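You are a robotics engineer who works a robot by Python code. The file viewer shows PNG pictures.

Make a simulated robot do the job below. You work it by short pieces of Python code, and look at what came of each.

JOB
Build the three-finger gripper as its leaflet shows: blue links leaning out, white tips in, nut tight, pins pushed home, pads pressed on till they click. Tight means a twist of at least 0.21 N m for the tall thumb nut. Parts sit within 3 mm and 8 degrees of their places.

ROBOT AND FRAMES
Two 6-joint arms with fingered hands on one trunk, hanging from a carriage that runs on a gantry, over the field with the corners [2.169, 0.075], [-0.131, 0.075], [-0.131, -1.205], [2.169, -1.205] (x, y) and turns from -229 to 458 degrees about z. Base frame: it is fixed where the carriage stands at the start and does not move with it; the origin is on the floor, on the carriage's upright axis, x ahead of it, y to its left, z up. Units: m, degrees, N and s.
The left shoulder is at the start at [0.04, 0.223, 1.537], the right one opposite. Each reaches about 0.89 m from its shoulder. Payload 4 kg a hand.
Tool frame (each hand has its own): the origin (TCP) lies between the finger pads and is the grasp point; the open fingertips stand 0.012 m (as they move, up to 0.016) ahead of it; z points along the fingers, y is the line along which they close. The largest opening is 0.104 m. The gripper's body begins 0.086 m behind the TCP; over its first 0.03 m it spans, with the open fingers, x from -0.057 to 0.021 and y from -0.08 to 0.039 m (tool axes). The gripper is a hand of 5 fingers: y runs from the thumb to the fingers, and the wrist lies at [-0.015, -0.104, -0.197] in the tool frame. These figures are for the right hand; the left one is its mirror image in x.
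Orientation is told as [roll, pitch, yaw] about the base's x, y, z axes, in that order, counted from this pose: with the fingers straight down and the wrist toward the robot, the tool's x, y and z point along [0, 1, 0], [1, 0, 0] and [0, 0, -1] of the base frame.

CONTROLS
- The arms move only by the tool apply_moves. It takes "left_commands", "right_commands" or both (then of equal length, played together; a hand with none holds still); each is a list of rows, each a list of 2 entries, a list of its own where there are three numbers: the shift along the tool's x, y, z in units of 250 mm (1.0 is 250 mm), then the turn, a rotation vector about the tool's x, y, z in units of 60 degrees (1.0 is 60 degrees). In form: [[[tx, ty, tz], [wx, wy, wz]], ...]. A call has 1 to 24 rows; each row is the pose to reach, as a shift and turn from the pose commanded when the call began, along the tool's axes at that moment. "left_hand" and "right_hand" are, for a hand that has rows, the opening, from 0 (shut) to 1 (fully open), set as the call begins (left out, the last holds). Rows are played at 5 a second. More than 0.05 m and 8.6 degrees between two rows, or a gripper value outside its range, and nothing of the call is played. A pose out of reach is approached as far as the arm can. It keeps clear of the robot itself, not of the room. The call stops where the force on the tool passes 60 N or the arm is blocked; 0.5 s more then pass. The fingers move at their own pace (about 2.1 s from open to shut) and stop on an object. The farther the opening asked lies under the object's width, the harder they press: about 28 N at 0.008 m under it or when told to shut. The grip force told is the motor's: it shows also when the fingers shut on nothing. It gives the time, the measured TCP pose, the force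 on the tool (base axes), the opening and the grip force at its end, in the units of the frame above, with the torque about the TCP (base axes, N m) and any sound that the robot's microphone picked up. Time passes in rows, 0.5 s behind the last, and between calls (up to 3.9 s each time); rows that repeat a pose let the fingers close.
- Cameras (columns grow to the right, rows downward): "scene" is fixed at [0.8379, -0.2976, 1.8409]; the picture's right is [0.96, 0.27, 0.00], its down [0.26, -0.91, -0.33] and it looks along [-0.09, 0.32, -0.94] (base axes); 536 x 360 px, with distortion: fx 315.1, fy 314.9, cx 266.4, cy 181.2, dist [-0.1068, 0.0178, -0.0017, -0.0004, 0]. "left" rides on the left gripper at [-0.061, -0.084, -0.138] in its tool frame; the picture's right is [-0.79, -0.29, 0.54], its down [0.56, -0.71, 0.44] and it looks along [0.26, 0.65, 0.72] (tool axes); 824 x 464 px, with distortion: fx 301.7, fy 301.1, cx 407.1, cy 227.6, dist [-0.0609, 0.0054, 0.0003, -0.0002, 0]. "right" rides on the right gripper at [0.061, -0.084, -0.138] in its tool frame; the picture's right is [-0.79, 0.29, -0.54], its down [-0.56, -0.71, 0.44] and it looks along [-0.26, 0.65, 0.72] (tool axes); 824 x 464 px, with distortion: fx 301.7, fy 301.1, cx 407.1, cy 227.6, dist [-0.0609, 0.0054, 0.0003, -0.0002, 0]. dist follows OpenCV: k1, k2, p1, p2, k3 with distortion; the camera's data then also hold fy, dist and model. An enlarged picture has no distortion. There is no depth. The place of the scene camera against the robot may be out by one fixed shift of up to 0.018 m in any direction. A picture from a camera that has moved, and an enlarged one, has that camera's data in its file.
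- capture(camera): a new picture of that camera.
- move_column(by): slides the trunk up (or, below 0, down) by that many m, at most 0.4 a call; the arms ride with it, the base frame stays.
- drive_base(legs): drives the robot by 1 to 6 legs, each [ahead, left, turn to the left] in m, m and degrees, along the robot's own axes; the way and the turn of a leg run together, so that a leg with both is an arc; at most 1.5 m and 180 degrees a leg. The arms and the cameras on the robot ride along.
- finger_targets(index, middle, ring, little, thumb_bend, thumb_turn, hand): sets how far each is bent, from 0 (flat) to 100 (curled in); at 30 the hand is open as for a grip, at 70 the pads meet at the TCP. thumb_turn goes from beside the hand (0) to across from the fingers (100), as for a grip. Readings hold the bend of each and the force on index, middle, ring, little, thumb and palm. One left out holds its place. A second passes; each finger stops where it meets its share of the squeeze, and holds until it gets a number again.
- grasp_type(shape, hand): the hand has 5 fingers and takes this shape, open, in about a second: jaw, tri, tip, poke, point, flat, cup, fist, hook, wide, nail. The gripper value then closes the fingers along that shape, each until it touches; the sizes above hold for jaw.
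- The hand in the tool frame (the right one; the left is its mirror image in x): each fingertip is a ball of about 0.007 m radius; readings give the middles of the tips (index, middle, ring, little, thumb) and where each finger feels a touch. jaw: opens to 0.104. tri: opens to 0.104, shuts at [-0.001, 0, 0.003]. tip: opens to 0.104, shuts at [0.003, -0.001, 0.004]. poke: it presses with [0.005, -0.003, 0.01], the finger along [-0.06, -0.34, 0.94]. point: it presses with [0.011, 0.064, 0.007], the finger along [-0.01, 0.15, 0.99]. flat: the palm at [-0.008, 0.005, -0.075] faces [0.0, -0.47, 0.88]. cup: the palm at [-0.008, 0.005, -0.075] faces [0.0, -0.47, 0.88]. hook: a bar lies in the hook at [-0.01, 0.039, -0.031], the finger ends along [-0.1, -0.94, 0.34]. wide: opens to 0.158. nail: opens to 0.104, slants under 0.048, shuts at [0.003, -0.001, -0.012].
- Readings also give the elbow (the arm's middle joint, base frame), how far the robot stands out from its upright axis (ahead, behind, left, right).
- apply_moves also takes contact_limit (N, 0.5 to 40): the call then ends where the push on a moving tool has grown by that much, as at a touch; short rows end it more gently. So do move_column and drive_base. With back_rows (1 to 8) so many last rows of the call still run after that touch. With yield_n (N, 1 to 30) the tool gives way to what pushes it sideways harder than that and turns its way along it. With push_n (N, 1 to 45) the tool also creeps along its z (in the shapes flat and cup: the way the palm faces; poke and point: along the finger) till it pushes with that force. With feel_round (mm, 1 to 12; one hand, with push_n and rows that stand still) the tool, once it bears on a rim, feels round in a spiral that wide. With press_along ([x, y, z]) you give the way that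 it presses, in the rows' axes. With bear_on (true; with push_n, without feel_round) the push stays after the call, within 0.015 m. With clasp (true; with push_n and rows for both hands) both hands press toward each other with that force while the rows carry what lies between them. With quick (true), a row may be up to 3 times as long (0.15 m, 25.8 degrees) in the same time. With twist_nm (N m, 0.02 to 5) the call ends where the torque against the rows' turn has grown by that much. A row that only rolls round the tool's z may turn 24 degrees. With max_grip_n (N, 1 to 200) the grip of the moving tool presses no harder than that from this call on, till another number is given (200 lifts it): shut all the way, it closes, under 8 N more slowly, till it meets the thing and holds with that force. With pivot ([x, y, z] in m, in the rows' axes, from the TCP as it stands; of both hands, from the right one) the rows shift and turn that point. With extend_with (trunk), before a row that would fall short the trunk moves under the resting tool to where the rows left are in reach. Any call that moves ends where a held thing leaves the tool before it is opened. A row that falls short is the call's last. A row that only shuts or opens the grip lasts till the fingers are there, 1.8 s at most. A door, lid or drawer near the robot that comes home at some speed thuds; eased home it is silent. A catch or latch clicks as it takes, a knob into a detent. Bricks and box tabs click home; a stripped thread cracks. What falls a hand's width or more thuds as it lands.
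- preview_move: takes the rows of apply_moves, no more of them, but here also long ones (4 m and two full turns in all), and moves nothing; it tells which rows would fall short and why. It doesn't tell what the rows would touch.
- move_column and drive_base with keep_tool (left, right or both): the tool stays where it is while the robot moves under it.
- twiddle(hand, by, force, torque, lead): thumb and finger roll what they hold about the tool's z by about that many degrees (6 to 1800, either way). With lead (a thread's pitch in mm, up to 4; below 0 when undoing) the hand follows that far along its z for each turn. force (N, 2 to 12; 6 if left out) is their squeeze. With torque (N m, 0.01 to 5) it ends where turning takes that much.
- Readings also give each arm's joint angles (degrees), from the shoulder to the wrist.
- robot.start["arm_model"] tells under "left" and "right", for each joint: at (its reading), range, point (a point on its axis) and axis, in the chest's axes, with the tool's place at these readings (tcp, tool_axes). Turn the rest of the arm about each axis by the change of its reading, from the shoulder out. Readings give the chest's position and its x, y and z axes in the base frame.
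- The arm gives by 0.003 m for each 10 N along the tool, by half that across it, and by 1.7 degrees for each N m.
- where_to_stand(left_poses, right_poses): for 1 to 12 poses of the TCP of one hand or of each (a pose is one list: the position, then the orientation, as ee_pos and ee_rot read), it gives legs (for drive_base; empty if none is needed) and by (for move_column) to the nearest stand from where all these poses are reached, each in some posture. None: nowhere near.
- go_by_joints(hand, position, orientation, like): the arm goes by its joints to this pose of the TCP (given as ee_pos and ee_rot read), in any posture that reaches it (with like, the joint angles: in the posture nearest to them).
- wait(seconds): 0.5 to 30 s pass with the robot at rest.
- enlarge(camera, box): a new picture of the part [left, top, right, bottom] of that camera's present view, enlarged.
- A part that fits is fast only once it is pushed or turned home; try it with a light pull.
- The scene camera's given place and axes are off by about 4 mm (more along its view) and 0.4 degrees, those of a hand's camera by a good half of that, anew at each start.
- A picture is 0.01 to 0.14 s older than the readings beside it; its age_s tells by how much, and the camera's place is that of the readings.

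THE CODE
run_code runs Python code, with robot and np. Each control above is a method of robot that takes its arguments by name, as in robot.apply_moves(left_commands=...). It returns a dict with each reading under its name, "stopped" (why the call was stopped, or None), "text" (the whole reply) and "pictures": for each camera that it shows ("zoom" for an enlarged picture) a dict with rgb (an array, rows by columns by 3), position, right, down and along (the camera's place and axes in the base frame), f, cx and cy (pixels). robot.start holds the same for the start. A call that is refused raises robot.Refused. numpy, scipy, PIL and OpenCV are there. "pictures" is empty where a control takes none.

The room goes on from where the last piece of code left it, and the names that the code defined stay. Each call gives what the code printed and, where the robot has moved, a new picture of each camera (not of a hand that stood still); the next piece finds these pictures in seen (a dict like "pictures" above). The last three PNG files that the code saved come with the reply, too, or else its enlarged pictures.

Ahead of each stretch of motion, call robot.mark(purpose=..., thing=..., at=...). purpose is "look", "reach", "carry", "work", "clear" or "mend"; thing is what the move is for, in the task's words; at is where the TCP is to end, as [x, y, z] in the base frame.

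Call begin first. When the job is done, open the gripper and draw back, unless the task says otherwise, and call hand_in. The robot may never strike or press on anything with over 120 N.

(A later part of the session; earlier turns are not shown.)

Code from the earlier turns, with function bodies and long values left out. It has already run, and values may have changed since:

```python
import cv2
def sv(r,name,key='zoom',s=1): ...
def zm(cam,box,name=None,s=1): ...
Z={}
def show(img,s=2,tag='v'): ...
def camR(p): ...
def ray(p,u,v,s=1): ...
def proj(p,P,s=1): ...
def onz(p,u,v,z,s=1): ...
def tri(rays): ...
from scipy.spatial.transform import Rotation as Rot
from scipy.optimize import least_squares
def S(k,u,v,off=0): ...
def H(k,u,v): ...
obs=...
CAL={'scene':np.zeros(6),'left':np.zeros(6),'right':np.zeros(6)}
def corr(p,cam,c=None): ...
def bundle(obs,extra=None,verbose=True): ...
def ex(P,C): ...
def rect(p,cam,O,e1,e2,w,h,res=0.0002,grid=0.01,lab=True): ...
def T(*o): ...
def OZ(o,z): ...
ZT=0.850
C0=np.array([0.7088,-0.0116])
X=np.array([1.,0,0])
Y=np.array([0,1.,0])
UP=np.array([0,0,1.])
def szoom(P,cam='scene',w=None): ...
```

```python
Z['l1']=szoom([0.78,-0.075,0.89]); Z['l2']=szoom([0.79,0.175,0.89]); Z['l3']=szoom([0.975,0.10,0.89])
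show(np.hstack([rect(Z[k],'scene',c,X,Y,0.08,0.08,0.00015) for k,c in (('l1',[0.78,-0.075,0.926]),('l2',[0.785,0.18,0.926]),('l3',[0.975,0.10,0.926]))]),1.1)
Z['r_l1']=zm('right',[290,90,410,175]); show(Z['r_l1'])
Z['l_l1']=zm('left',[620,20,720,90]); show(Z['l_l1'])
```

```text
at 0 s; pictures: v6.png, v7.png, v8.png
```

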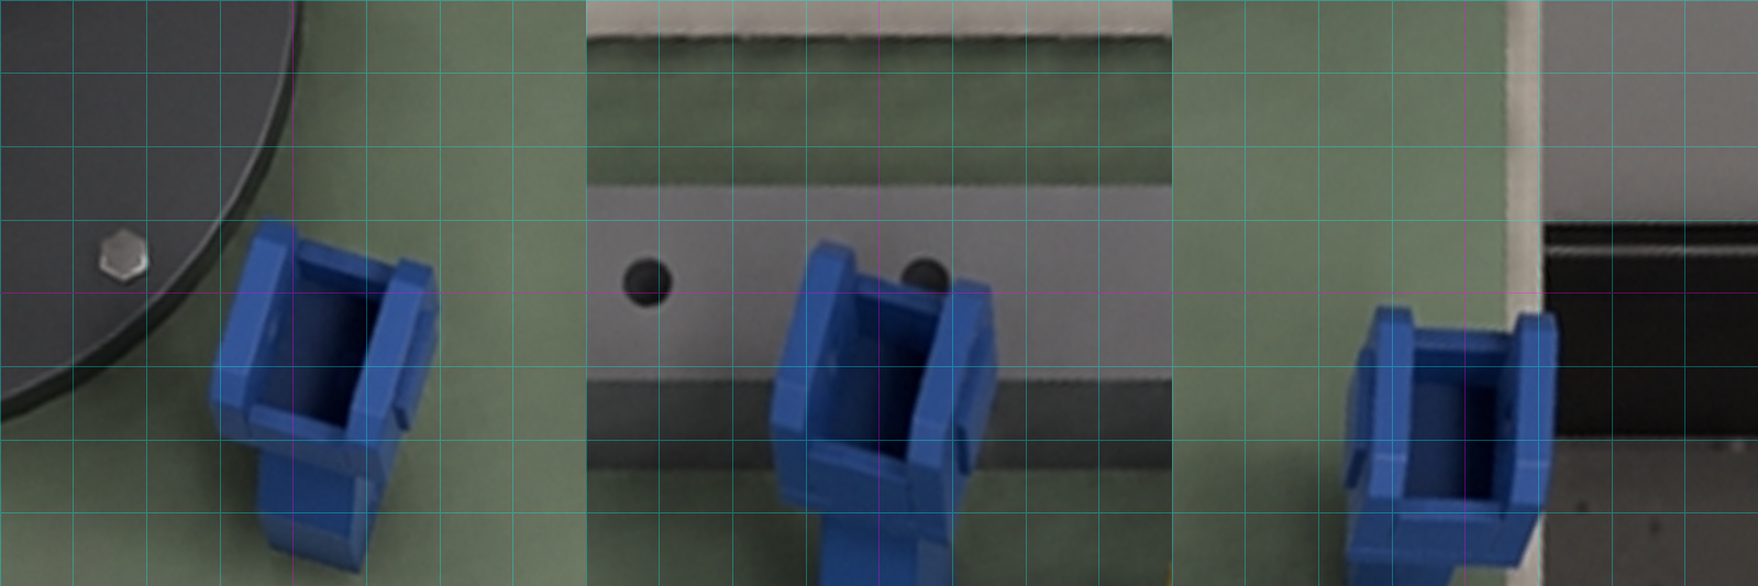

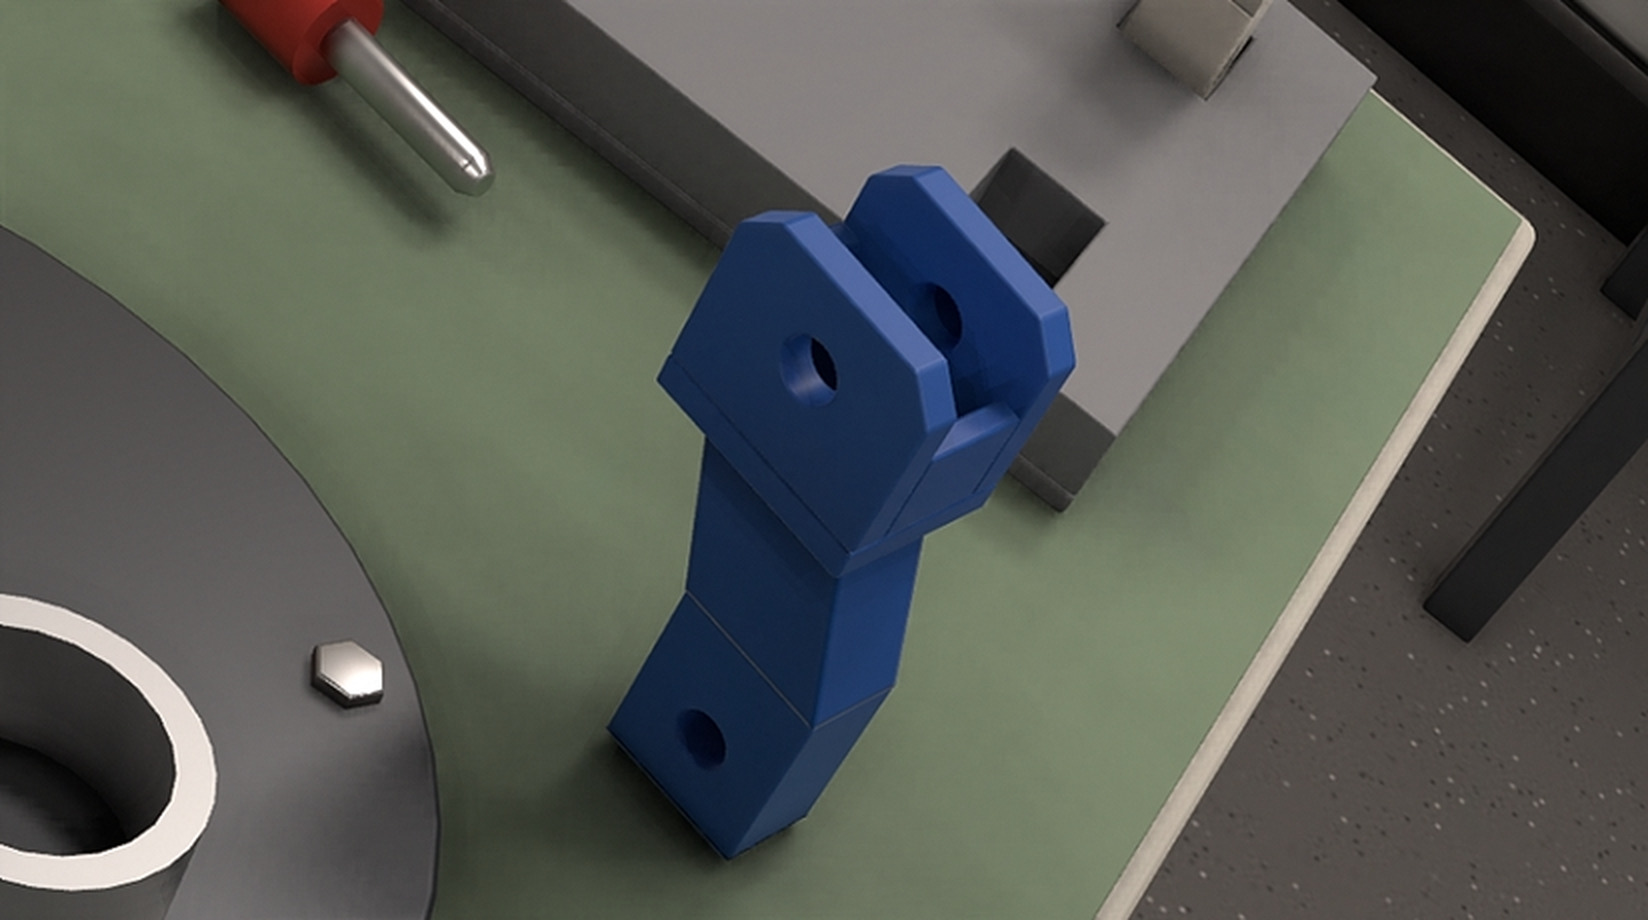

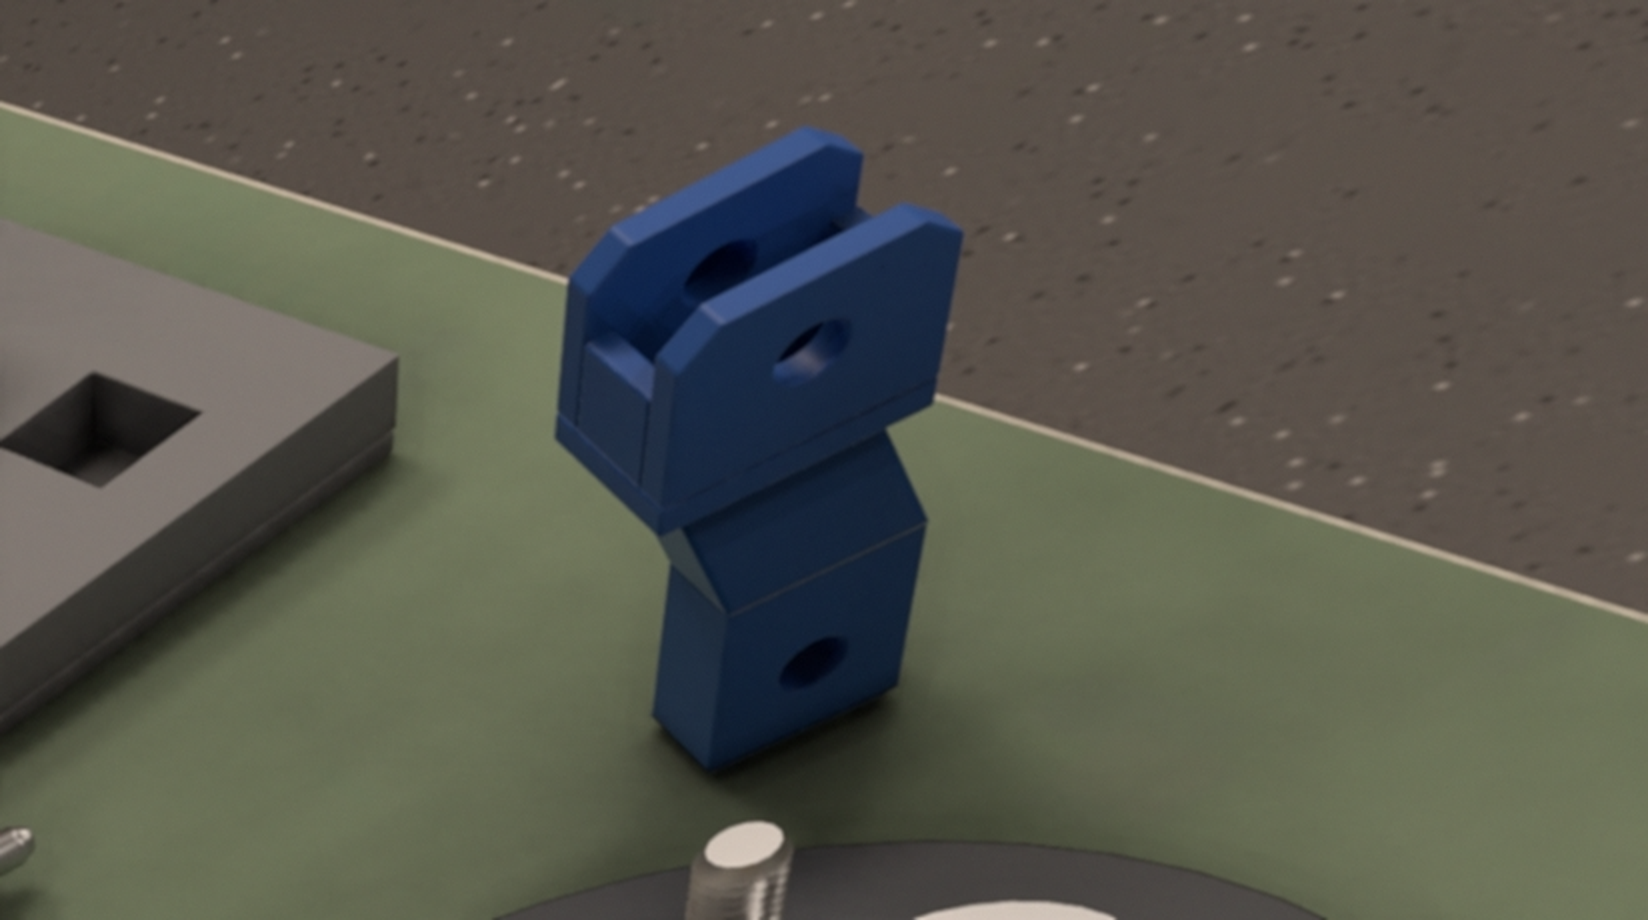

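```python
LP={}
for n,a,b in [('footF_near',(729,858),(898,686)),('footF_far',(609,729),(711,771)),('kneeF_near',(812,728),(927,520)),('kneeF_far',(686,592),(729,614)),
 ('clevbot_near',(837,576),(934,404)),('clevbot_far',(657,379),(662,536)),('top_near',(921,371),(923,222)),('top_far',(785,224),(722,324)),('holeU',(808,370),(811,351)),('holeL',(702,739),(813,662)),('top2_near',(1066,305),(806,127)),('top2_far',(939,167),(614,227))]:
    LP[n],e=T(H('r_l1',*a),H('l_l1',*b)); print(n,LP[n],e)
u=LP['top_far']-LP['top_near']; u[2]=0; u/=np.linalg.norm(u); print(np.degrees(np.arctan2(u[1],u[0])))
t=np.array([u[1],-u[0],0]); O=(LP['footF_near']+LP['footF_far'])/2
for n in LP: d=LP[n]-O; print(n,np.round(np.array([d@u,d@t,d[2]])*1000,1))
print('footback',OZ(H('r_l1',806,817),ZT),(OZ(H('r_l1',806,817),ZT)-O)@t)
def R2(k,u,v,off=0): return S(k,u,v,off)
print('pin d head',OZ(S('mid',1340,278,1072),.857),'tip',OZ(S('mid',1441,302,1072),.857))
print('pin e head',OZ(S('ring',386,115),.857),'tip',OZ(S('ring',484,101),.857))
print('pin f head',OZ(S('right',856,330),.857),'tip',OZ(S('right',818,243),.857))
print('pin c head',OZ(S('base',689,372),.869),'tip',OZ(S('base',797,356),.869))
print('M3',T(S('ring',645,226),H('l_ring',388,434)))
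print('pad1',T(S('ring',873,437),H('l_ring',280,180)))
print('pad2',T(S('right',415,563),H('r_rack',513,152),H('l_mid',731,508)))
print('leaflet corner',T(S('ring',627,136),H('l_ring',274,706)), OZ(S('right',667,114),ZT))
print('holder',OZ(S('right',821,226),.875),OZ(S('right',801,311),.875),OZ(S('right',783,347),.85),OZ(S('right',23,24),.875), T(S('right',749,251),H('l_mid',388,585)))
sp=robot.start['pictures']['scene']; lp=robot.start['pictures']['left']
print('leaflet top R',T((sp,357,50,'scene'),(lp,287,120,'left')))
print('table corner',OZ(H('r_l1',1535,228),ZT))
```

```text
footF_near [ 0.7726 -0.0948  0.8511] [0.4, 0.4]
footF_far [ 0.7781 -0.0761  0.8511] [0.28, 0.28]
kneeF_near [ 0.7724 -0.0946  0.8756] [0.15, 0.15]
kneeF_far [ 0.7782 -0.0759  0.8752] [0.06, 0.06]
clevbot_near [ 0.7687 -0.0886  0.8978] [0.41, 0.41]
clevbot_far [ 0.776  -0.0635  0.898 ] [0.34, 0.34]
top_near [ 0.7703 -0.085   0.9233] [0.5, 0.5]
top_far [ 0.7752 -0.0672  0.9234] [0.37, 0.37]
holeU [ 0.7724 -0.0759  0.9136] [0.24, 0.24]
holeL [ 0.7754 -0.0854  0.8613] [0.21, 0.21]
top2_near [ 0.7925 -0.0916  0.9238] [0.45, 0.45]
top2_far [ 0.7977 -0.074   0.9237] [0.29, 0.29]
74.39353206904809
footF_near [-9.7 -0.1 -0. ]
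footF_far [9.7 0.1 0. ]
kneeF_near [-9.6 -0.4 24.5]
kneeF_far [10.   0.1 24.2]
clevbot_near [-4.9 -5.6 46.8]
clevbot_far [21.3 -5.3 46.9]
top_near [-0.9 -5.  72.2]
top_far [17.5 -5.  72.3]
holeU [ 8.4 -5.4 62.5]
holeL [ 0.1 -0.  10.3]
top2_near [-1.4 18.1 72.7]
top2_far [17.  18.4 72.6]
footback [ 0.7867 -0.0989  0.85  ] 0.014584523074298913
pin d head [0.6589 0.1647 0.857 ] tip [0.6892 0.1654 0.857 ]
pin e head [0.4261 0.2411 0.857 ] tip [0.4534 0.2541 0.857 ]
pin f head [0.985  0.2021 0.857 ] tip [0.9691 0.2261 0.857 ]
pin c head [0.7582 0.0078 0.869 ] tip [0.7852 0.0202 0.869 ]
M3 (array([0.5304, 0.2013, 0.9032]), [0.17, 0.17])
pad1 (array([0.6045, 0.1756, 0.8608]), [0.21, 0.21])
pad2 (array([0.8793, 0.0964, 0.8622]), [0.48, 0.4, 0.42])
leaflet corner (array([0.4987, 0.256 , 0.8543]), [0.07, 0.07]) [0.9189 0.2586 0.85  ]
holder [0.9665 0.2218 0.875 ] [0.9662 0.1944 0.875 ] [0.9668 0.1947 0.85  ] [0.7307 0.2213 0.875 ] (array([0.9484, 0.2083, 0.8764]), [0.42, 0.42])
leaflet top R (array([0.9169, 0.4047, 1.1127]), [1.37, 1.37])
table corner [ 0.9936 -0.1357  0.85  ]
at 0 s; pictures: none, as the robot has not moved
```

```python
AM=robot.start['arm_model']
R0=np.array([[0,1,0],[1,0,0],[0,0,-1.]]).T
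def rpy2R(r): return Rot.from_euler('xyz',r,degrees=True).as_matrix()@R0
def R2rpy(R): return Rot.from_matrix(R@R0.T).as_euler('xyz',degrees=True)
JI=[0,1,3,4,5,6]
def rod(a,t):
    K=np.array([[0,-a[2],a[1]],[a[2],0,-a[0]],[-a[1],a[0],0]]); return np.eye(3)+np.sin(t)*K+(1-np.cos(t))*K@K
def fk(h,q):
    m=AM[h]; R=np.eye(3); t=np.zeros(3); pts=[];axs=[]
    for k,i in enumerate(JI):
        a=np.array(m['axis'][i]); a=a/np.linalg.norm(a); p=np.array(m['point'][i])
        pts.append(R@p+t); axs.append(R@a)
        Ri=rod(a,np.radians(q[k]-m['at'][i])); t=t+R@(p-Ri@p); R=R@Ri
    return R@np.array(m['tcp'])+t, R@np.array(m['tool_axes']).T, np.array(pts), np.array(axs)
def lims(h): return np.array([AM[h]['range'][i] for i in JI])
def ik(h,P,R,stand,q0,it=60):
    x,y,hd,cz=stand; Rz=rod(UP,np.radians(hd)); Pc=Rz.T@(np.array(P)-[x,y,cz]); Rc=Rz.T@R
    q=np.array(q0,float); L=lims(h)
    for _ in range(it):
        p,Rr,pts,axs=fk(h,q); e=np.r_[Pc-p,0.2*Rot.from_matrix(Rc@Rr.T).as_rotvec()]
        if np.linalg.norm(e)<2e-4: return q,True
        J=np.vstack([np.cross(axs,p-pts).T,0.2*axs.T])
        dq=np.degrees(J.T@np.linalg.solve(J@J.T+1e-5*np.eye(6),e)); dq*=min(1,20/np.abs(dq).max())
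        q=np.clip(q+dq,L[:,0],L[:,1])
    return q,False
qR0=np.array([AM['right']['at'][i] for i in JI]); qL0=np.array([AM['left']['at'][i] for i in JI])
def yawR(psi): return rpy2R([0,0,psi])
def sweep(h,P,stand,step=15,pr=False):
    q0=qR0 if h=='right' else qL0
    hd=stand[2]; q,ok=ik(h,P,yawR(hd),stand,q0,200)
    if not ok: return None
    out=[]
    for sg in (-1,1):
        qq=q.copy(); a=0
        while abs(a)<300:
            q2,ok=ik(h,P,yawR(hd+a+sg*step),stand,qq)
            if not ok or np.abs(q2-qq).max()>60: break
            a+=sg*step; qq=q2
            if pr: print(hd+a,np.round(qq))
        out.append(hd+a)
    return out
Pw=[*C0,0.96]
for cz in (1.4,1.5,1.6):
  for dist in (0.25,0.35,0.45,0.55):
    print(cz,dist,[sweep('right',Pw,(C0[0]+dx,C0[1]-dist,90,cz)) for dx in (-0.35,-0.22,-0.1,0,0.1)])
show(zm('scene',[90,130,250,250])); show(zm('scene',[40,0,260,90]))
```

```text
1.4 0.25 [[-15, 90], None, None, None, None]
1.4 0.35 [[-15, 195], [90, 180], None, None, None]
1.4 0.45 [[-15, 195], [60, 180], None, None, None]
1.4 0.55 [[-60, 210], [-30, 195], None, None, None]
1.5 0.25 [[-30, 225], [75, 195], None, None, None]
1.5 0.35 [[-45, 210], [60, 195], None, None, None]
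1.5 0.45 [[-60, 210], [-45, 210], None, None, None]
1.5 0.55 [[-30, 165], [-30, 195], [90, 195], None, None]
1.6 0.25 [[-75, 255], [-75, 255], None, None, None]
1.6 0.35 [[-75, 255], [-75, 255], None, None, None]
1.6 0.45 [[-45, 180], [-45, 210], [75, 210], None, None]
1.6 0.55 [[15, 135], [15, 150], [45, 150], None, None]
at 0 s; pictures: v9.png, v10.png
```

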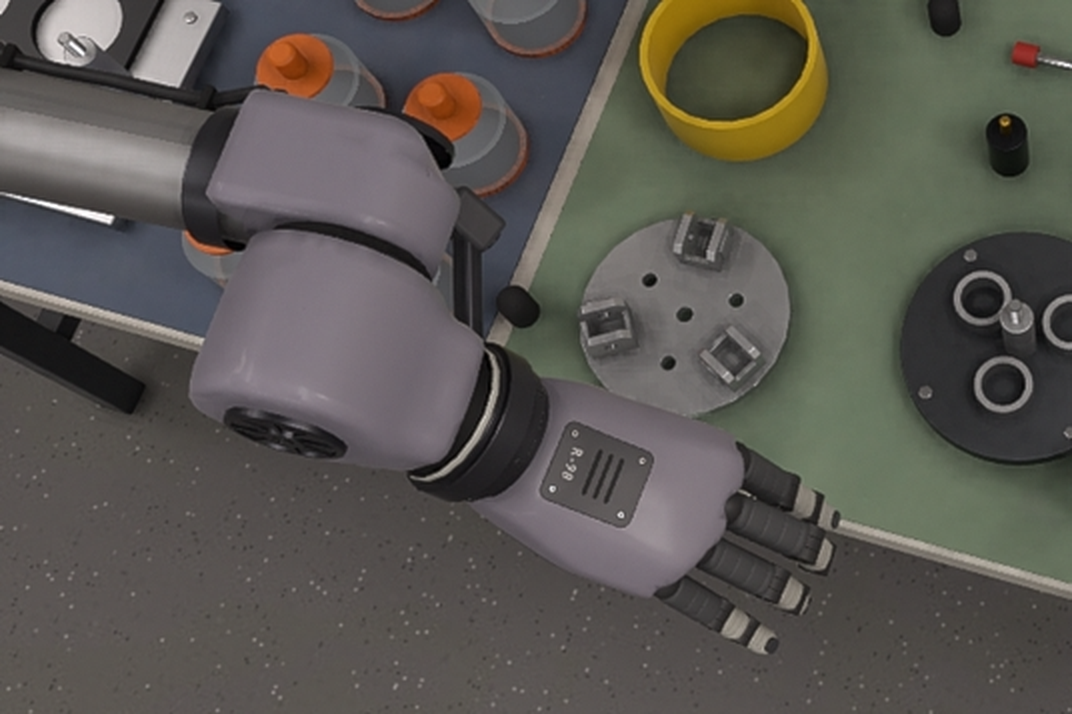

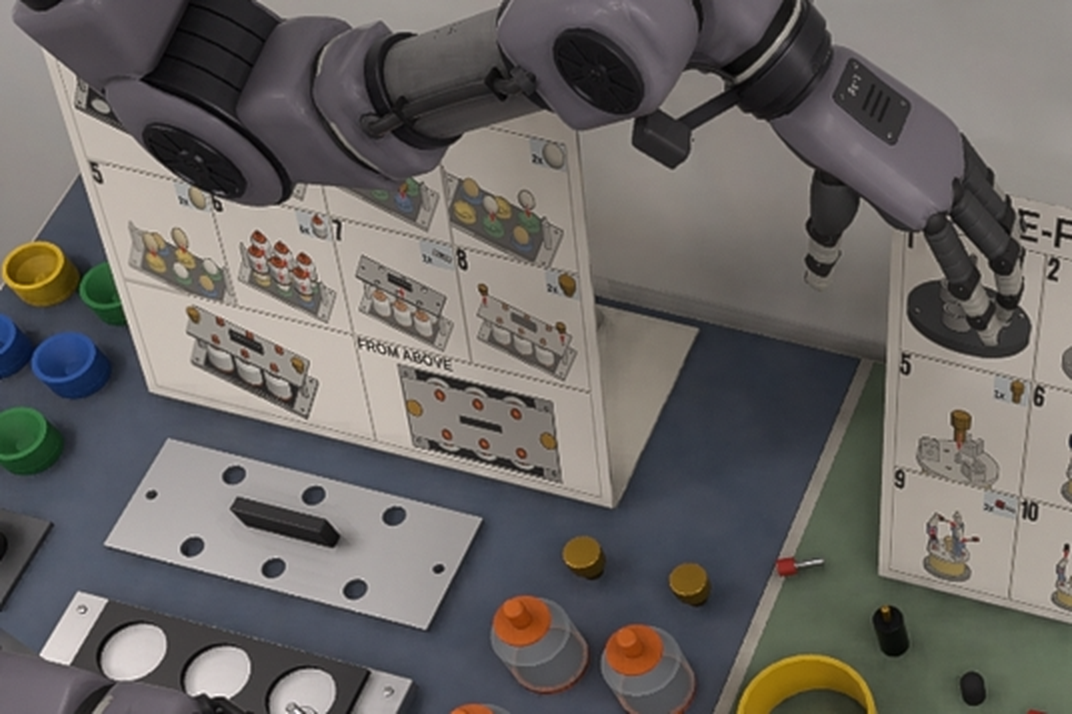

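```python
p=zm('scene',[40,0,260,90])
print('wall/table back',onz(corr(p,'scene'),868,360,ZT,2),onz(corr(p,'scene'),600,303,ZT,2),'nb leaflet',onz(corr(p,'scene'),612,506,ZT,2))
print('pad3',OZ(S('plate',1193,358,1072),0.861))
def ikm(h,P,psi,stand):
    q0=qR0.copy(); hd=stand[2]
    q,ok=ik(h,P,yawR(hd),stand,q0,40)
    n=int(abs(psi-hd)//30)+1
    for a in np.linspace(hd,psi,n+1)[1:]: q,ok=ik(h,P,yawR(a),stand,q,40)
    return q,ok
TG={'pc':([.758,.008,.872],115),'M3':([.53,.201,.88],90),'ring':([.5,.103,.885],90),'plate':([.519,-.046,.87],90),'nut':([.837,.155,.882],90),
'l1':([.784,-.08,.912],75),'l2':([.785,.175,.912],75),'l3':([.979,.085,.912],87),'pa':([.815,.065,.86],27),'pb':([.84,.003,.86],166),'pd':([.659,.165,.86],-89),'pe':([.426,.241,.86],-65),'pf':([.985,.202,.86],33),
't1':([.934,.053,.905],90),'t3':([.934,-.076,.905],90),'pad3':([.43,-.06,.865],90),'in0':([.68,.032,.93],-90),'in120':([.69,-.06,.93],30),'in240':([.76,-.01,.93],150),'in0u':([.68,.04,1.02],-90),'c':([.709,-.012,.96],90)}
res=[]
for hd in (60,75,90):
  for x in (.25,.32,.39):
    for y in (-.15,-.22,-.29):
      for cz in (1.48,1.55):
        bad=[k for k,(P,a) in TG.items() if not ikm('right',P,a,(x,y,hd,cz))[1]]
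        res.append((len(bad),x,y,hd,cz,bad))
for r in sorted(res)[:15]: print(r)
```

```text
wall/table back [0.4193 0.4581 0.85  ] [0.1746 0.4514 0.85  ] nb leaflet [0.2645 0.2603 0.85  ]
pad3 [ 0.4282 -0.0687  0.861 ]
(4, 0.32, -0.15, 75, 1.55, ['pd', 'pe', 'pf', 'in0u'])
(5, 0.25, -0.15, 75, 1.48, ['l1', 'pe', 'pf', 'in0', 'in0u'])
(5, 0.32, -0.22, 75, 1.55, ['pb', 'pd', 'pe', 'pf', 'in0u'])
(5, 0.32, -0.22, 90, 1.48, ['pd', 'pe', 'pad3', 'in0', 'in0u'])
(5, 0.32, -0.22, 90, 1.55, ['pd', 'pe', 'pf', 'in0', 'in0u'])
(5, 0.32, -0.15, 75, 1.48, ['ring', 'pe', 'pad3', 'in0', 'in0u'])
(6, 0.25, -0.22, 90, 1.48, ['l1', 'pe', 'pf', 'in0', 'in0u', 'c'])
(6, 0.25, -0.15, 75, 1.55, ['l3', 'pb', 'pd', 'pe', 'pf', 'in0u'])
(6, 0.25, -0.15, 90, 1.48, ['l1', 'pd', 'pf', 'in0', 'in0u', 'c'])
(6, 0.39, -0.29, 90, 1.55, ['pd', 'pe', 'pf', 'pad3', 'in0', 'in0u'])
(6, 0.39, -0.15, 75, 1.55, ['M3', 'ring', 'pd', 'pe', 'pad3', 'in0u'])
(7, 0.25, -0.29, 90, 1.48, ['l3', 'pb', 'pd', 'pe', 'pf', 'in0', 'in0u'])
(7, 0.32, -0.29, 75, 1.48, ['ring', 'pd', 'pe', 'pf', 'pad3', 'in0', 'in0u'])
(7, 0.32, -0.29, 90, 1.48, ['pd', 'pe', 'pf', 't3', 'pad3', 'in0', 'in0u'])
(7, 0.32, -0.29, 90, 1.55, ['pb', 'pd', 'pe', 'pf', 'pad3', 'in0', 'in0u'])
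at 0 s; pictures: 031_zoom.png
```

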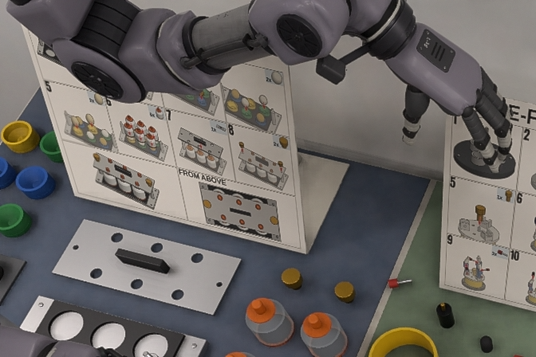

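```python
from scipy.spatial.transform import Slerp
LAST=dict(robot.start); CMD={}
def meas(h='right',r=None):
    r=r or LAST; return np.array(r[h+'_ee_pos'],float),rpy2R(r[h+'_ee_rot'])
for h in ('left','right'): CMD[h]=meas(h)
LOG=[]
def upd(r,h='right',quiet=False):
    LAST.update(r); LOG.append(r['text'])
    if not quiet:
        extra=[l for l in r['text'].split('\n') if not any(l.startswith(k) for k in ('left_','right_','time:','trunk travel','robot x','stands out','chest '))]
        print(f"t={r.get('time')} pos",r[h+'_ee_pos'],'rot',r[h+'_ee_rot'],'F',r[h+'_force'],'M',r[h+'_moment'],'gap',r[h+'_finger_gap'],'grip',r[h+'_finger_force'],'ff',r.get(h+'_finger forces'),'| stop:',r['stopped'],'|',' / '.join(extra))
    return r
def toR(o): return yawR(o) if np.isscalar(o) else np.array(o)
def path(start,wps,step=0.04,ang=8.2,blend=0.03,ease=True):
    """wps: list of (pos, yaw or R). smooth rows through them"""
    Ps=[np.array(start[0])]+[np.array(w[0],float) for w in wps]; Rs=[start[1]]+[toR(w[1]) for w in wps]
    seg=[max(np.linalg.norm(Ps[i+1]-Ps[i])/step,np.degrees(Rot.from_matrix(Rs[i].T@Rs[i+1]).magnitude())/ang,1e-6) for i in range(len(wps))]
    s=np.r_[0,np.cumsum(seg)]; N=600; u=np.linspace(0,s[-1],N)
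    Pa=np.array(Ps); P=np.c_[[np.interp(u,s,Pa[:,k]) for k in range(3)]].T
    for i in range(1,len(wps)):
        L0=np.linalg.norm(Ps[i]-Ps[i-1]); L1=np.linalg.norm(Ps[i+1]-Ps[i])
        if min(L0,L1)<1e-4 or blend<=0: continue
        a=s[i]-seg[i-1]*min(.5,blend/L0); b=s[i]+seg[i]*min(.5,blend/L1); m=(u>=a)&(u<=b)
        A=np.array([np.interp(a,s,Pa[:,k]) for k in range(3)]); B=np.array([np.interp(b,s,Pa[:,k]) for k in range(3)])
        t=((u[m]-a)/(b-a))[:,None]; P[m]=(1-t)**2*A+2*t*(1-t)*Ps[i]+t*t*B
    RR=Slerp(s,Rot.from_matrix(Rs))(np.clip(u,0,s[-1]))
    d=np.maximum(np.linalg.norm(np.diff(P,axis=0),axis=1)/step,np.degrees((RR[:-1].inv()*RR[1:]).magnitude())/ang); c=np.r_[0,np.cumsum(d)]
    if ease and c[-1]>1.0:
        n=int(np.ceil(c[-1]+1.1)); w=np.ones(n); w[0]=.55; w[-1]=.35
    else: n=max(1,int(np.ceil(c[-1]-1e-6))); w=np.ones(n)
    ts=np.cumsum(w)/w.sum()*c[-1]; ui=np.interp(ts,c,u); ui[-1]=s[-1]
    Pi=np.c_[[np.interp(ui,u,P[:,k]) for k in range(3)]].T; Ri=Slerp(s,Rot.from_matrix(Rs))(np.clip(ui,0,s[-1])).as_matrix()
    return list(zip(Pi,Ri))
def rows(start,poses):
    p0,Q=start
    return [[[float(v) for v in Q.T@(p-p0)/0.25],[float(v) for v in np.degrees(Rot.from_matrix(Q.T@R).as_rotvec())/60]] for p,R in poses]
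def play(poses,h='right',grip=None,quiet=False,**kw):
    r=None
    while poses:
        n=len(poses) if len(poses)<=24 else min(24,(len(poses)+1)//2)
        # keep each call's turn under 170 deg
        tot=np.cumsum([np.degrees(Rot.from_matrix(a[1].T@b[1]).magnitude()) for a,b in zip([CMD[h]]+poses[:n-1],poses[:n])])
        n=min(n,int((tot<175).sum()))
        part,poses=poses[:n],poses[n:]
        a={h+'_commands':rows(CMD[h],part)}
        if grip is not None: a[h+'_hand']=float(grip)
        r=upd(robot.apply_moves(**a,**kw),h,quiet and not False)
        m=meas(h); off=np.linalg.norm(m[0]-part[-1][0])
        if r['stopped'] or 'push_n' in kw or 'yield_n' in kw or off>0.004:
            CMD[h]=(m[0],part[-1][1] if np.degrees(Rot.from_matrix(m[1].T@part[-1][1]).magnitude())<1.5 else m[1])
            if r['stopped'] or (off>0.004 and 'push_n' not in kw): print('  ended %.1f mm from aim'%(off*1000)); break
        else: CMD[h]=part[-1]
    return r
def go(wps,h='right',grip=None,step=0.04,blend=0.03,hold=0,ease=True,**kw):
    ps=path(CMD[h],wps,step=step,blend=blend,ease=ease); ps+=[ps[-1]]*hold
    return play(ps,h,grip,**kw)
def prev(wps,h='right'):
    ps=path(CMD[h],wps,step=0.1,ang=25,ease=False)
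    print(robot.preview_move(**{h+'_commands':rows(CMD[h],ps)})['text'])
def mark(p,t,at): robot.mark(purpose=p,thing=t,at=[round(float(v),4) for v in at])
def resync():
    for h in ('left','right'): CMD[h]=meas(h)
def stand(): x,y,hd=LAST['robot x, y, heading']; return (x,y,hd,LAST['chest position'][2])
print(ik('left',[0.36,0.30,1.11],yawR(0),(0,0,0,1.537),qL0),ik('right',[0.40,-0.27,1.03],yawR(0),(0,0,0,1.537),qR0))
prev([([0.36,0.30,1.126],0)],'left'); prev([([0.40,-0.27,1.03],0)])
print(robot.where_to_stand(right_poses=[[0.758,0.008,0.872,0,0,115],[0.53,0.2,0.88,0,0,90]])['text'])
```

```text
(array([-19.6656,  11.2366, 133.3788,   6.331 , -76.2758,   7.9117]), True) (array([-13.8839,  -0.1329, 115.3186,  -0.0887, -64.4421,  -0.0651]), True)
every row is in reach
left fingertips at the last pose, as now bent (base frame): [[0.418, 0.289, 1.123], [0.419, 0.31, 1.122], [0.419, 0.331, 1.126], [0.415, 0.355, 1.144], [0.301, 0.3, 1.124]]
right hand would fall short: row 1, 2, 3 (row 1: the arm would meet the robot's body; short by 0.068 m and 0.0 degrees; another posture of the arm reaches the last pose; with extend_with the robot looks for a place from which the rows are in reach)
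right fingertips at the last pose, as now bent (base frame): [[0.458, -0.259, 1.026], [0.459, -0.28, 1.025], [0.459, -0.301, 1.029], [0.455, -0.325, 1.047], [0.341, -0.27, 1.027]]
legs: [[0.225, 0.0717, 0.0], [0.0, 0.0, 30.0]]
by: -0.2
at 0 s; pictures: scene
```

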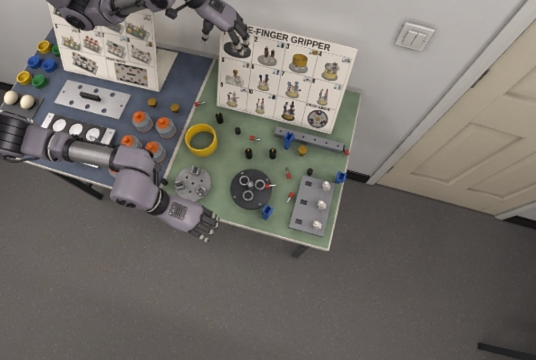

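```python
def ok_prev(wps,h='right'):
    ps=path(CMD[h],wps,step=0.1,ang=25,ease=False)
    t=robot.preview_move(**{h+'_commands':rows(CMD[h],ps)})['text'].split('\n')[0]
    return t
via=([0.55,-0.33,1.0],0)
for z in (0.90,1.0):
  for x in (0.2,0.3,0.4,0.5):
    s=''
    for y in (-0.1,-0.16,-0.22,-0.28,-0.34):
        t=ok_prev([via,([x,-0.36,z],0),([x,y,z],0)])
        q,ok=ik('right',[x,y,z],yawR(0),(0,0,0,1.537),qR0)
        s+=f" | {'ok ' if t.startswith('every') else ('body' if 'body' in t else 'NO')} {np.round(q[:3]).astype(int)}"
    print(z,x,s)
```

```text
0.9 0.2  | body [-42 -23 101] | body [-42 -21 104] | body [-42 -10 106] | ok  [-42   2 106] | ok  [-43  13 103]
0.9 0.3  | body [-27 -23  93] | body [-27 -19  97] | ok  [-27  -9 100] | ok  [-27   2 100] | ok  [-28  12  99]
0.9 0.4  | body [-11 -23  81] | body [-11 -16  86] | ok  [-12  -8  88] | ok  [-12   1  89] | ok  [-11  10  88]
0.9 0.5  | body [  6 -19  63] | body [  5 -13  68] | ok  [ 5 -6 71] | ok  [ 5  1 72] | ok  [ 6  8 70]
1.0 0.2  | body [-48 -23 128] | body [-48 -23 128] | body [-48 -16 128] | ok  [-50   3 127] | ok  [-53  22 124]
1.0 0.3  | body [-31 -23 117] | body [-31 -23 119] | body [-31 -14 121] | ok  [-32   3 121] | ok  [-34  19 119]
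1.0 0.4  | body [-14 -23 103] | body [-14 -23 107] | ok  [-14 -11 109] | ok  [-14   2 110] | ok  [-15  15 109]
1.0 0.5  | body [  3 -23  86] | body [  3 -17  90] | ok  [ 3 -8 93] | ok  [ 2  2 94] | ok  [ 2 11 92]
at 0 s; pictures: scene
```

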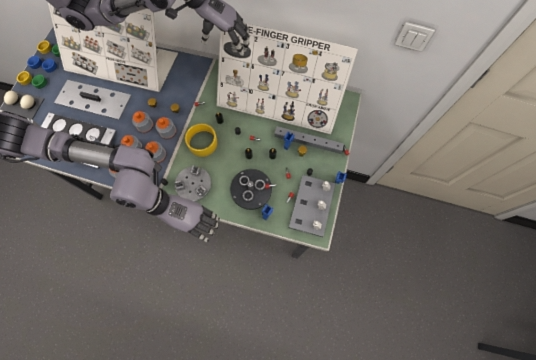

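```python
AM['right']['range'][1][0]=-6.; AM['left']['range'][1][0]=-6.
TG1={'pc':([.758,.008,.872],115),'M3':([.53,.201,.88],90),'M3u':([.53,.19,.96],90),'ring':([.5,.103,.885],110),'ringu':([.5,.103,.97],110),'plate':([.518,-.002,.87],92),'plateu':([.518,-.002,.96],92),'nut':([.837,.155,.882],90),
'l1':([.784,-.08,.912],75),'l2':([.785,.175,.912],75),'l3':([.979,.085,.912],87),'c':([.709,-.012,.96],90),'cu':([.709,-.012,1.04],90),'c0':([.709,-.04,.96],0),'pcs':([.63,-.07,.86],-30)}
res=[]
for hd in (70,80,90,100):
  for x in (.15,.2,.25,.3):
    for y in (-.15,-.22,-.29):
      for cz in (1.5,1.54):
        bad=[k for k,(P,a) in TG1.items() if not ikm('right',P,a,(x,y,hd,cz))[1]]
        res.append((len(bad),x,y,hd,cz,bad))
for r in sorted(res)[:15]: print(r)
```

```text
(1, 0.3, -0.29, 100, 1.5, ['cu'])
(2, 0.15, -0.29, 80, 1.5, ['nut', 'l3'])
(2, 0.15, -0.22, 70, 1.5, ['nut', 'l3'])
(2, 0.15, -0.22, 80, 1.54, ['nut', 'l3'])
(2, 0.15, -0.15, 70, 1.54, ['nut', 'l3'])
(2, 0.2, -0.29, 80, 1.5, ['nut', 'l3'])
(2, 0.2, -0.29, 80, 1.54, ['nut', 'l3'])
(2, 0.2, -0.22, 80, 1.5, ['l3', 'cu'])
(2, 0.2, -0.22, 80, 1.54, ['nut', 'l3'])
(2, 0.2, -0.15, 80, 1.54, ['l3', 'cu'])
(2, 0.25, -0.29, 90, 1.5, ['l3', 'cu'])
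(2, 0.25, -0.29, 90, 1.54, ['nut', 'l3'])
(2, 0.25, -0.22, 90, 1.5, ['l1', 'cu'])
(2, 0.25, -0.22, 100, 1.54, ['l3', 'cu'])
(2, 0.3, -0.29, 100, 1.54, ['l3', 'cu'])
at 0 s; pictures: none, as the robot has not moved
```

```python
wr=[([0.55,-0.33,1.01],0),([0.31,-0.44,1.04],0)]; wl=[([0.38,0.31,1.126],0)]
print(ok_prev(wr),ok_prev(wl,'left'))
pr=path(CMD['right'],wr,blend=0.1); pl=path(CMD['left'],wl,step=0.02)
n=max(len(pr),len(pl)); pr+=[pr[-1]]*(n-len(pr)); pl+=[pl[-1]]*(n-len(pl))
mark('reach','pin lying on the base',[0.31,-0.44,1.04])
r=upd(robot.apply_moves(right_commands=rows(CMD['right'],pr),left_commands=rows(CMD['left'],pl)))
if not r['stopped']:
    mark('reach','pin lying on the base',[0.69,0.05,1.04])
    r=upd(robot.drive_base(legs=[[0.25,-0.26,0],[0,0,90]]))
    r=upd(robot.grasp_type(shape='tip',hand='right')); print(r['text']); resync()
```

```text
every row is in reach every row is in reach
t=2.9 pos [0.3105, -0.441, 1.0417] rot [0.0, -0.1, 0.0] F [-1.0, 0.7, 0.2] M [-0.02, -0.03, -0.01] gap 0.1037 grip 0.1 ff [0.0, 0.1, 0.0, 0.1, 0.1, 0.0] | stop: None | left joints allow a turn about the tool's z of: [110.0, -50.0] / right joints allow a turn about the tool's z of: [120.0, -30.0]
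t=8.9 pos [0.6899, 0.0522, 1.0402] rot [0.1, 0.0, 90.4] F [0.4, -0.3, 0.8] M [0.0, 0.0, 0.0] gap 0.1037 grip 0.1 ff [0.0, 0.1, 0.0, 0.0, 0.0, 0.0] | stop: None | 
t=9.8 pos [0.6891, 0.0516, 1.0417] rot [0.0, 0.0, 90.3] F [0.1, 0.1, -0.2] M [-0.01, -0.04, 0.01] gap 0.099 grip 0.0 ff [0.0, 0.0, 0.0, 0.0, 0.0, 0.0] | stop: None | 
time: 9.8
left_ee_pos: [-0.0607, 0.1152, 1.1262]
left_ee_rot: [0.0, -0.1, 90.3]
left_force: [0.1, 0.2, -0.6]
left_moment: [0.01, -0.01, 0.0]
left_finger_gap: 0.1036
left_finger_force: 0.0
left_shape: jaw
left_bend: [30.0, 30.0, 30.0, 30.0, 30.0, 98.0]
left_finger forces: [0.0, 0.1, 0.0, 0.1, 0.0, 0.1]
left_fingertips: [[-0.0112, 0.058, 0.0029], [0.0094, 0.0592, 0.0037], [0.0308, 0.0587, 0.0002], [0.0545, 0.0552, -0.0182], [-0.001, -0.0595, 0.0019]]
left_joint angles: [-15.7, 14.6, 0.0, 132.9, 8.9, -79.5, 10.0]
left_elbow: [-0.0571, -0.2873, 1.2084]
right_ee_pos: [0.6891, 0.0516, 1.0417]
right_ee_rot: [0.0, 0.0, 90.3]
right_force: [0.1, 0.1, -0.2]
right_moment: [-0.01, -0.04, 0.01]
right_finger_gap: 0.099
right_finger_force: 0.0
right_shape: tip
right_bend: [32.0, 90.0, 92.0, 92.0, 30.0, 98.0]
right_finger forces: [0.0, 0.0, 0.0, 0.0, 0.0, 0.0]
right_fingertips: [[0.0114, 0.058, 0.0031], [-0.0102, -0.0045, -0.0435], [-0.0261, -0.0069, -0.0511], [-0.0418, -0.0101, -0.0544], [-0.0004, -0.0591, 0.0009]]
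right_joint angles: [-43.8, 52.9, 0.0, 116.5, 13.6, -32.8, 41.0]
right_elbow: [0.7486, -0.3397, 1.3659]
trunk travel left (down, up): [-0.71, 0.09]
robot x, y, heading: [0.2499, -0.2614, 90.3]
stands out: [0.455, 0.156, 0.371, 0.577]
chest position: [0.2506, -0.2608, 1.5371]
chest axes: [[-0.0061, 1.0, 0.0], [-1.0, -0.0061, 0.0], [0.0, 0.0, 1.0]]
at 10 s; pictures: scene, right, left
```

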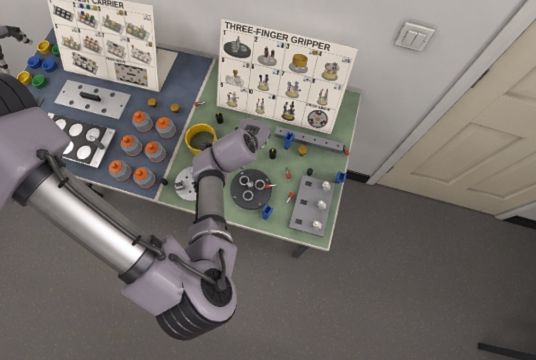

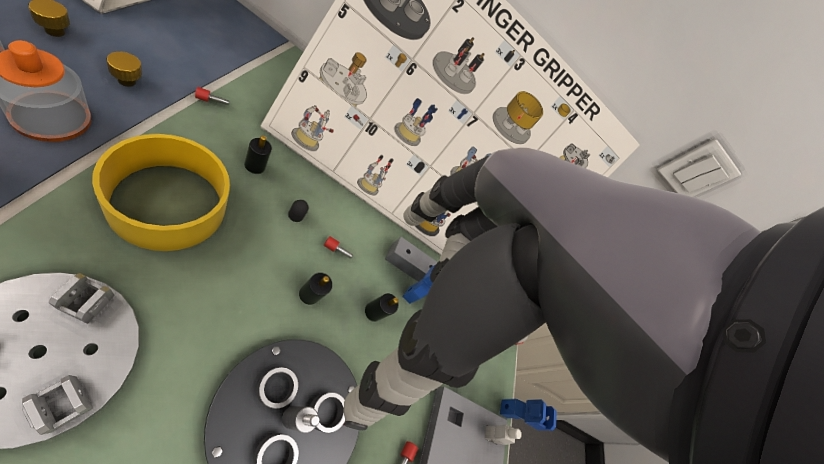

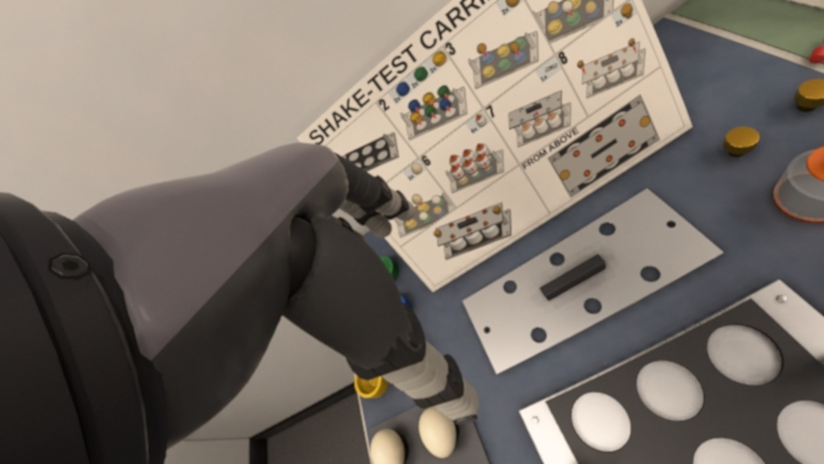

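```python
show(zm('right',[260,0,620,240]))
Z['r2_base']=zm('right',[170,330,410,464]); show(Z['r2_base'])
Z['r2_mid']=zm('right',[170,80,450,330]); show(Z['r2_mid'])
```

```text
at 10 s; pictures: v11.png, v12.png, v13.png
```

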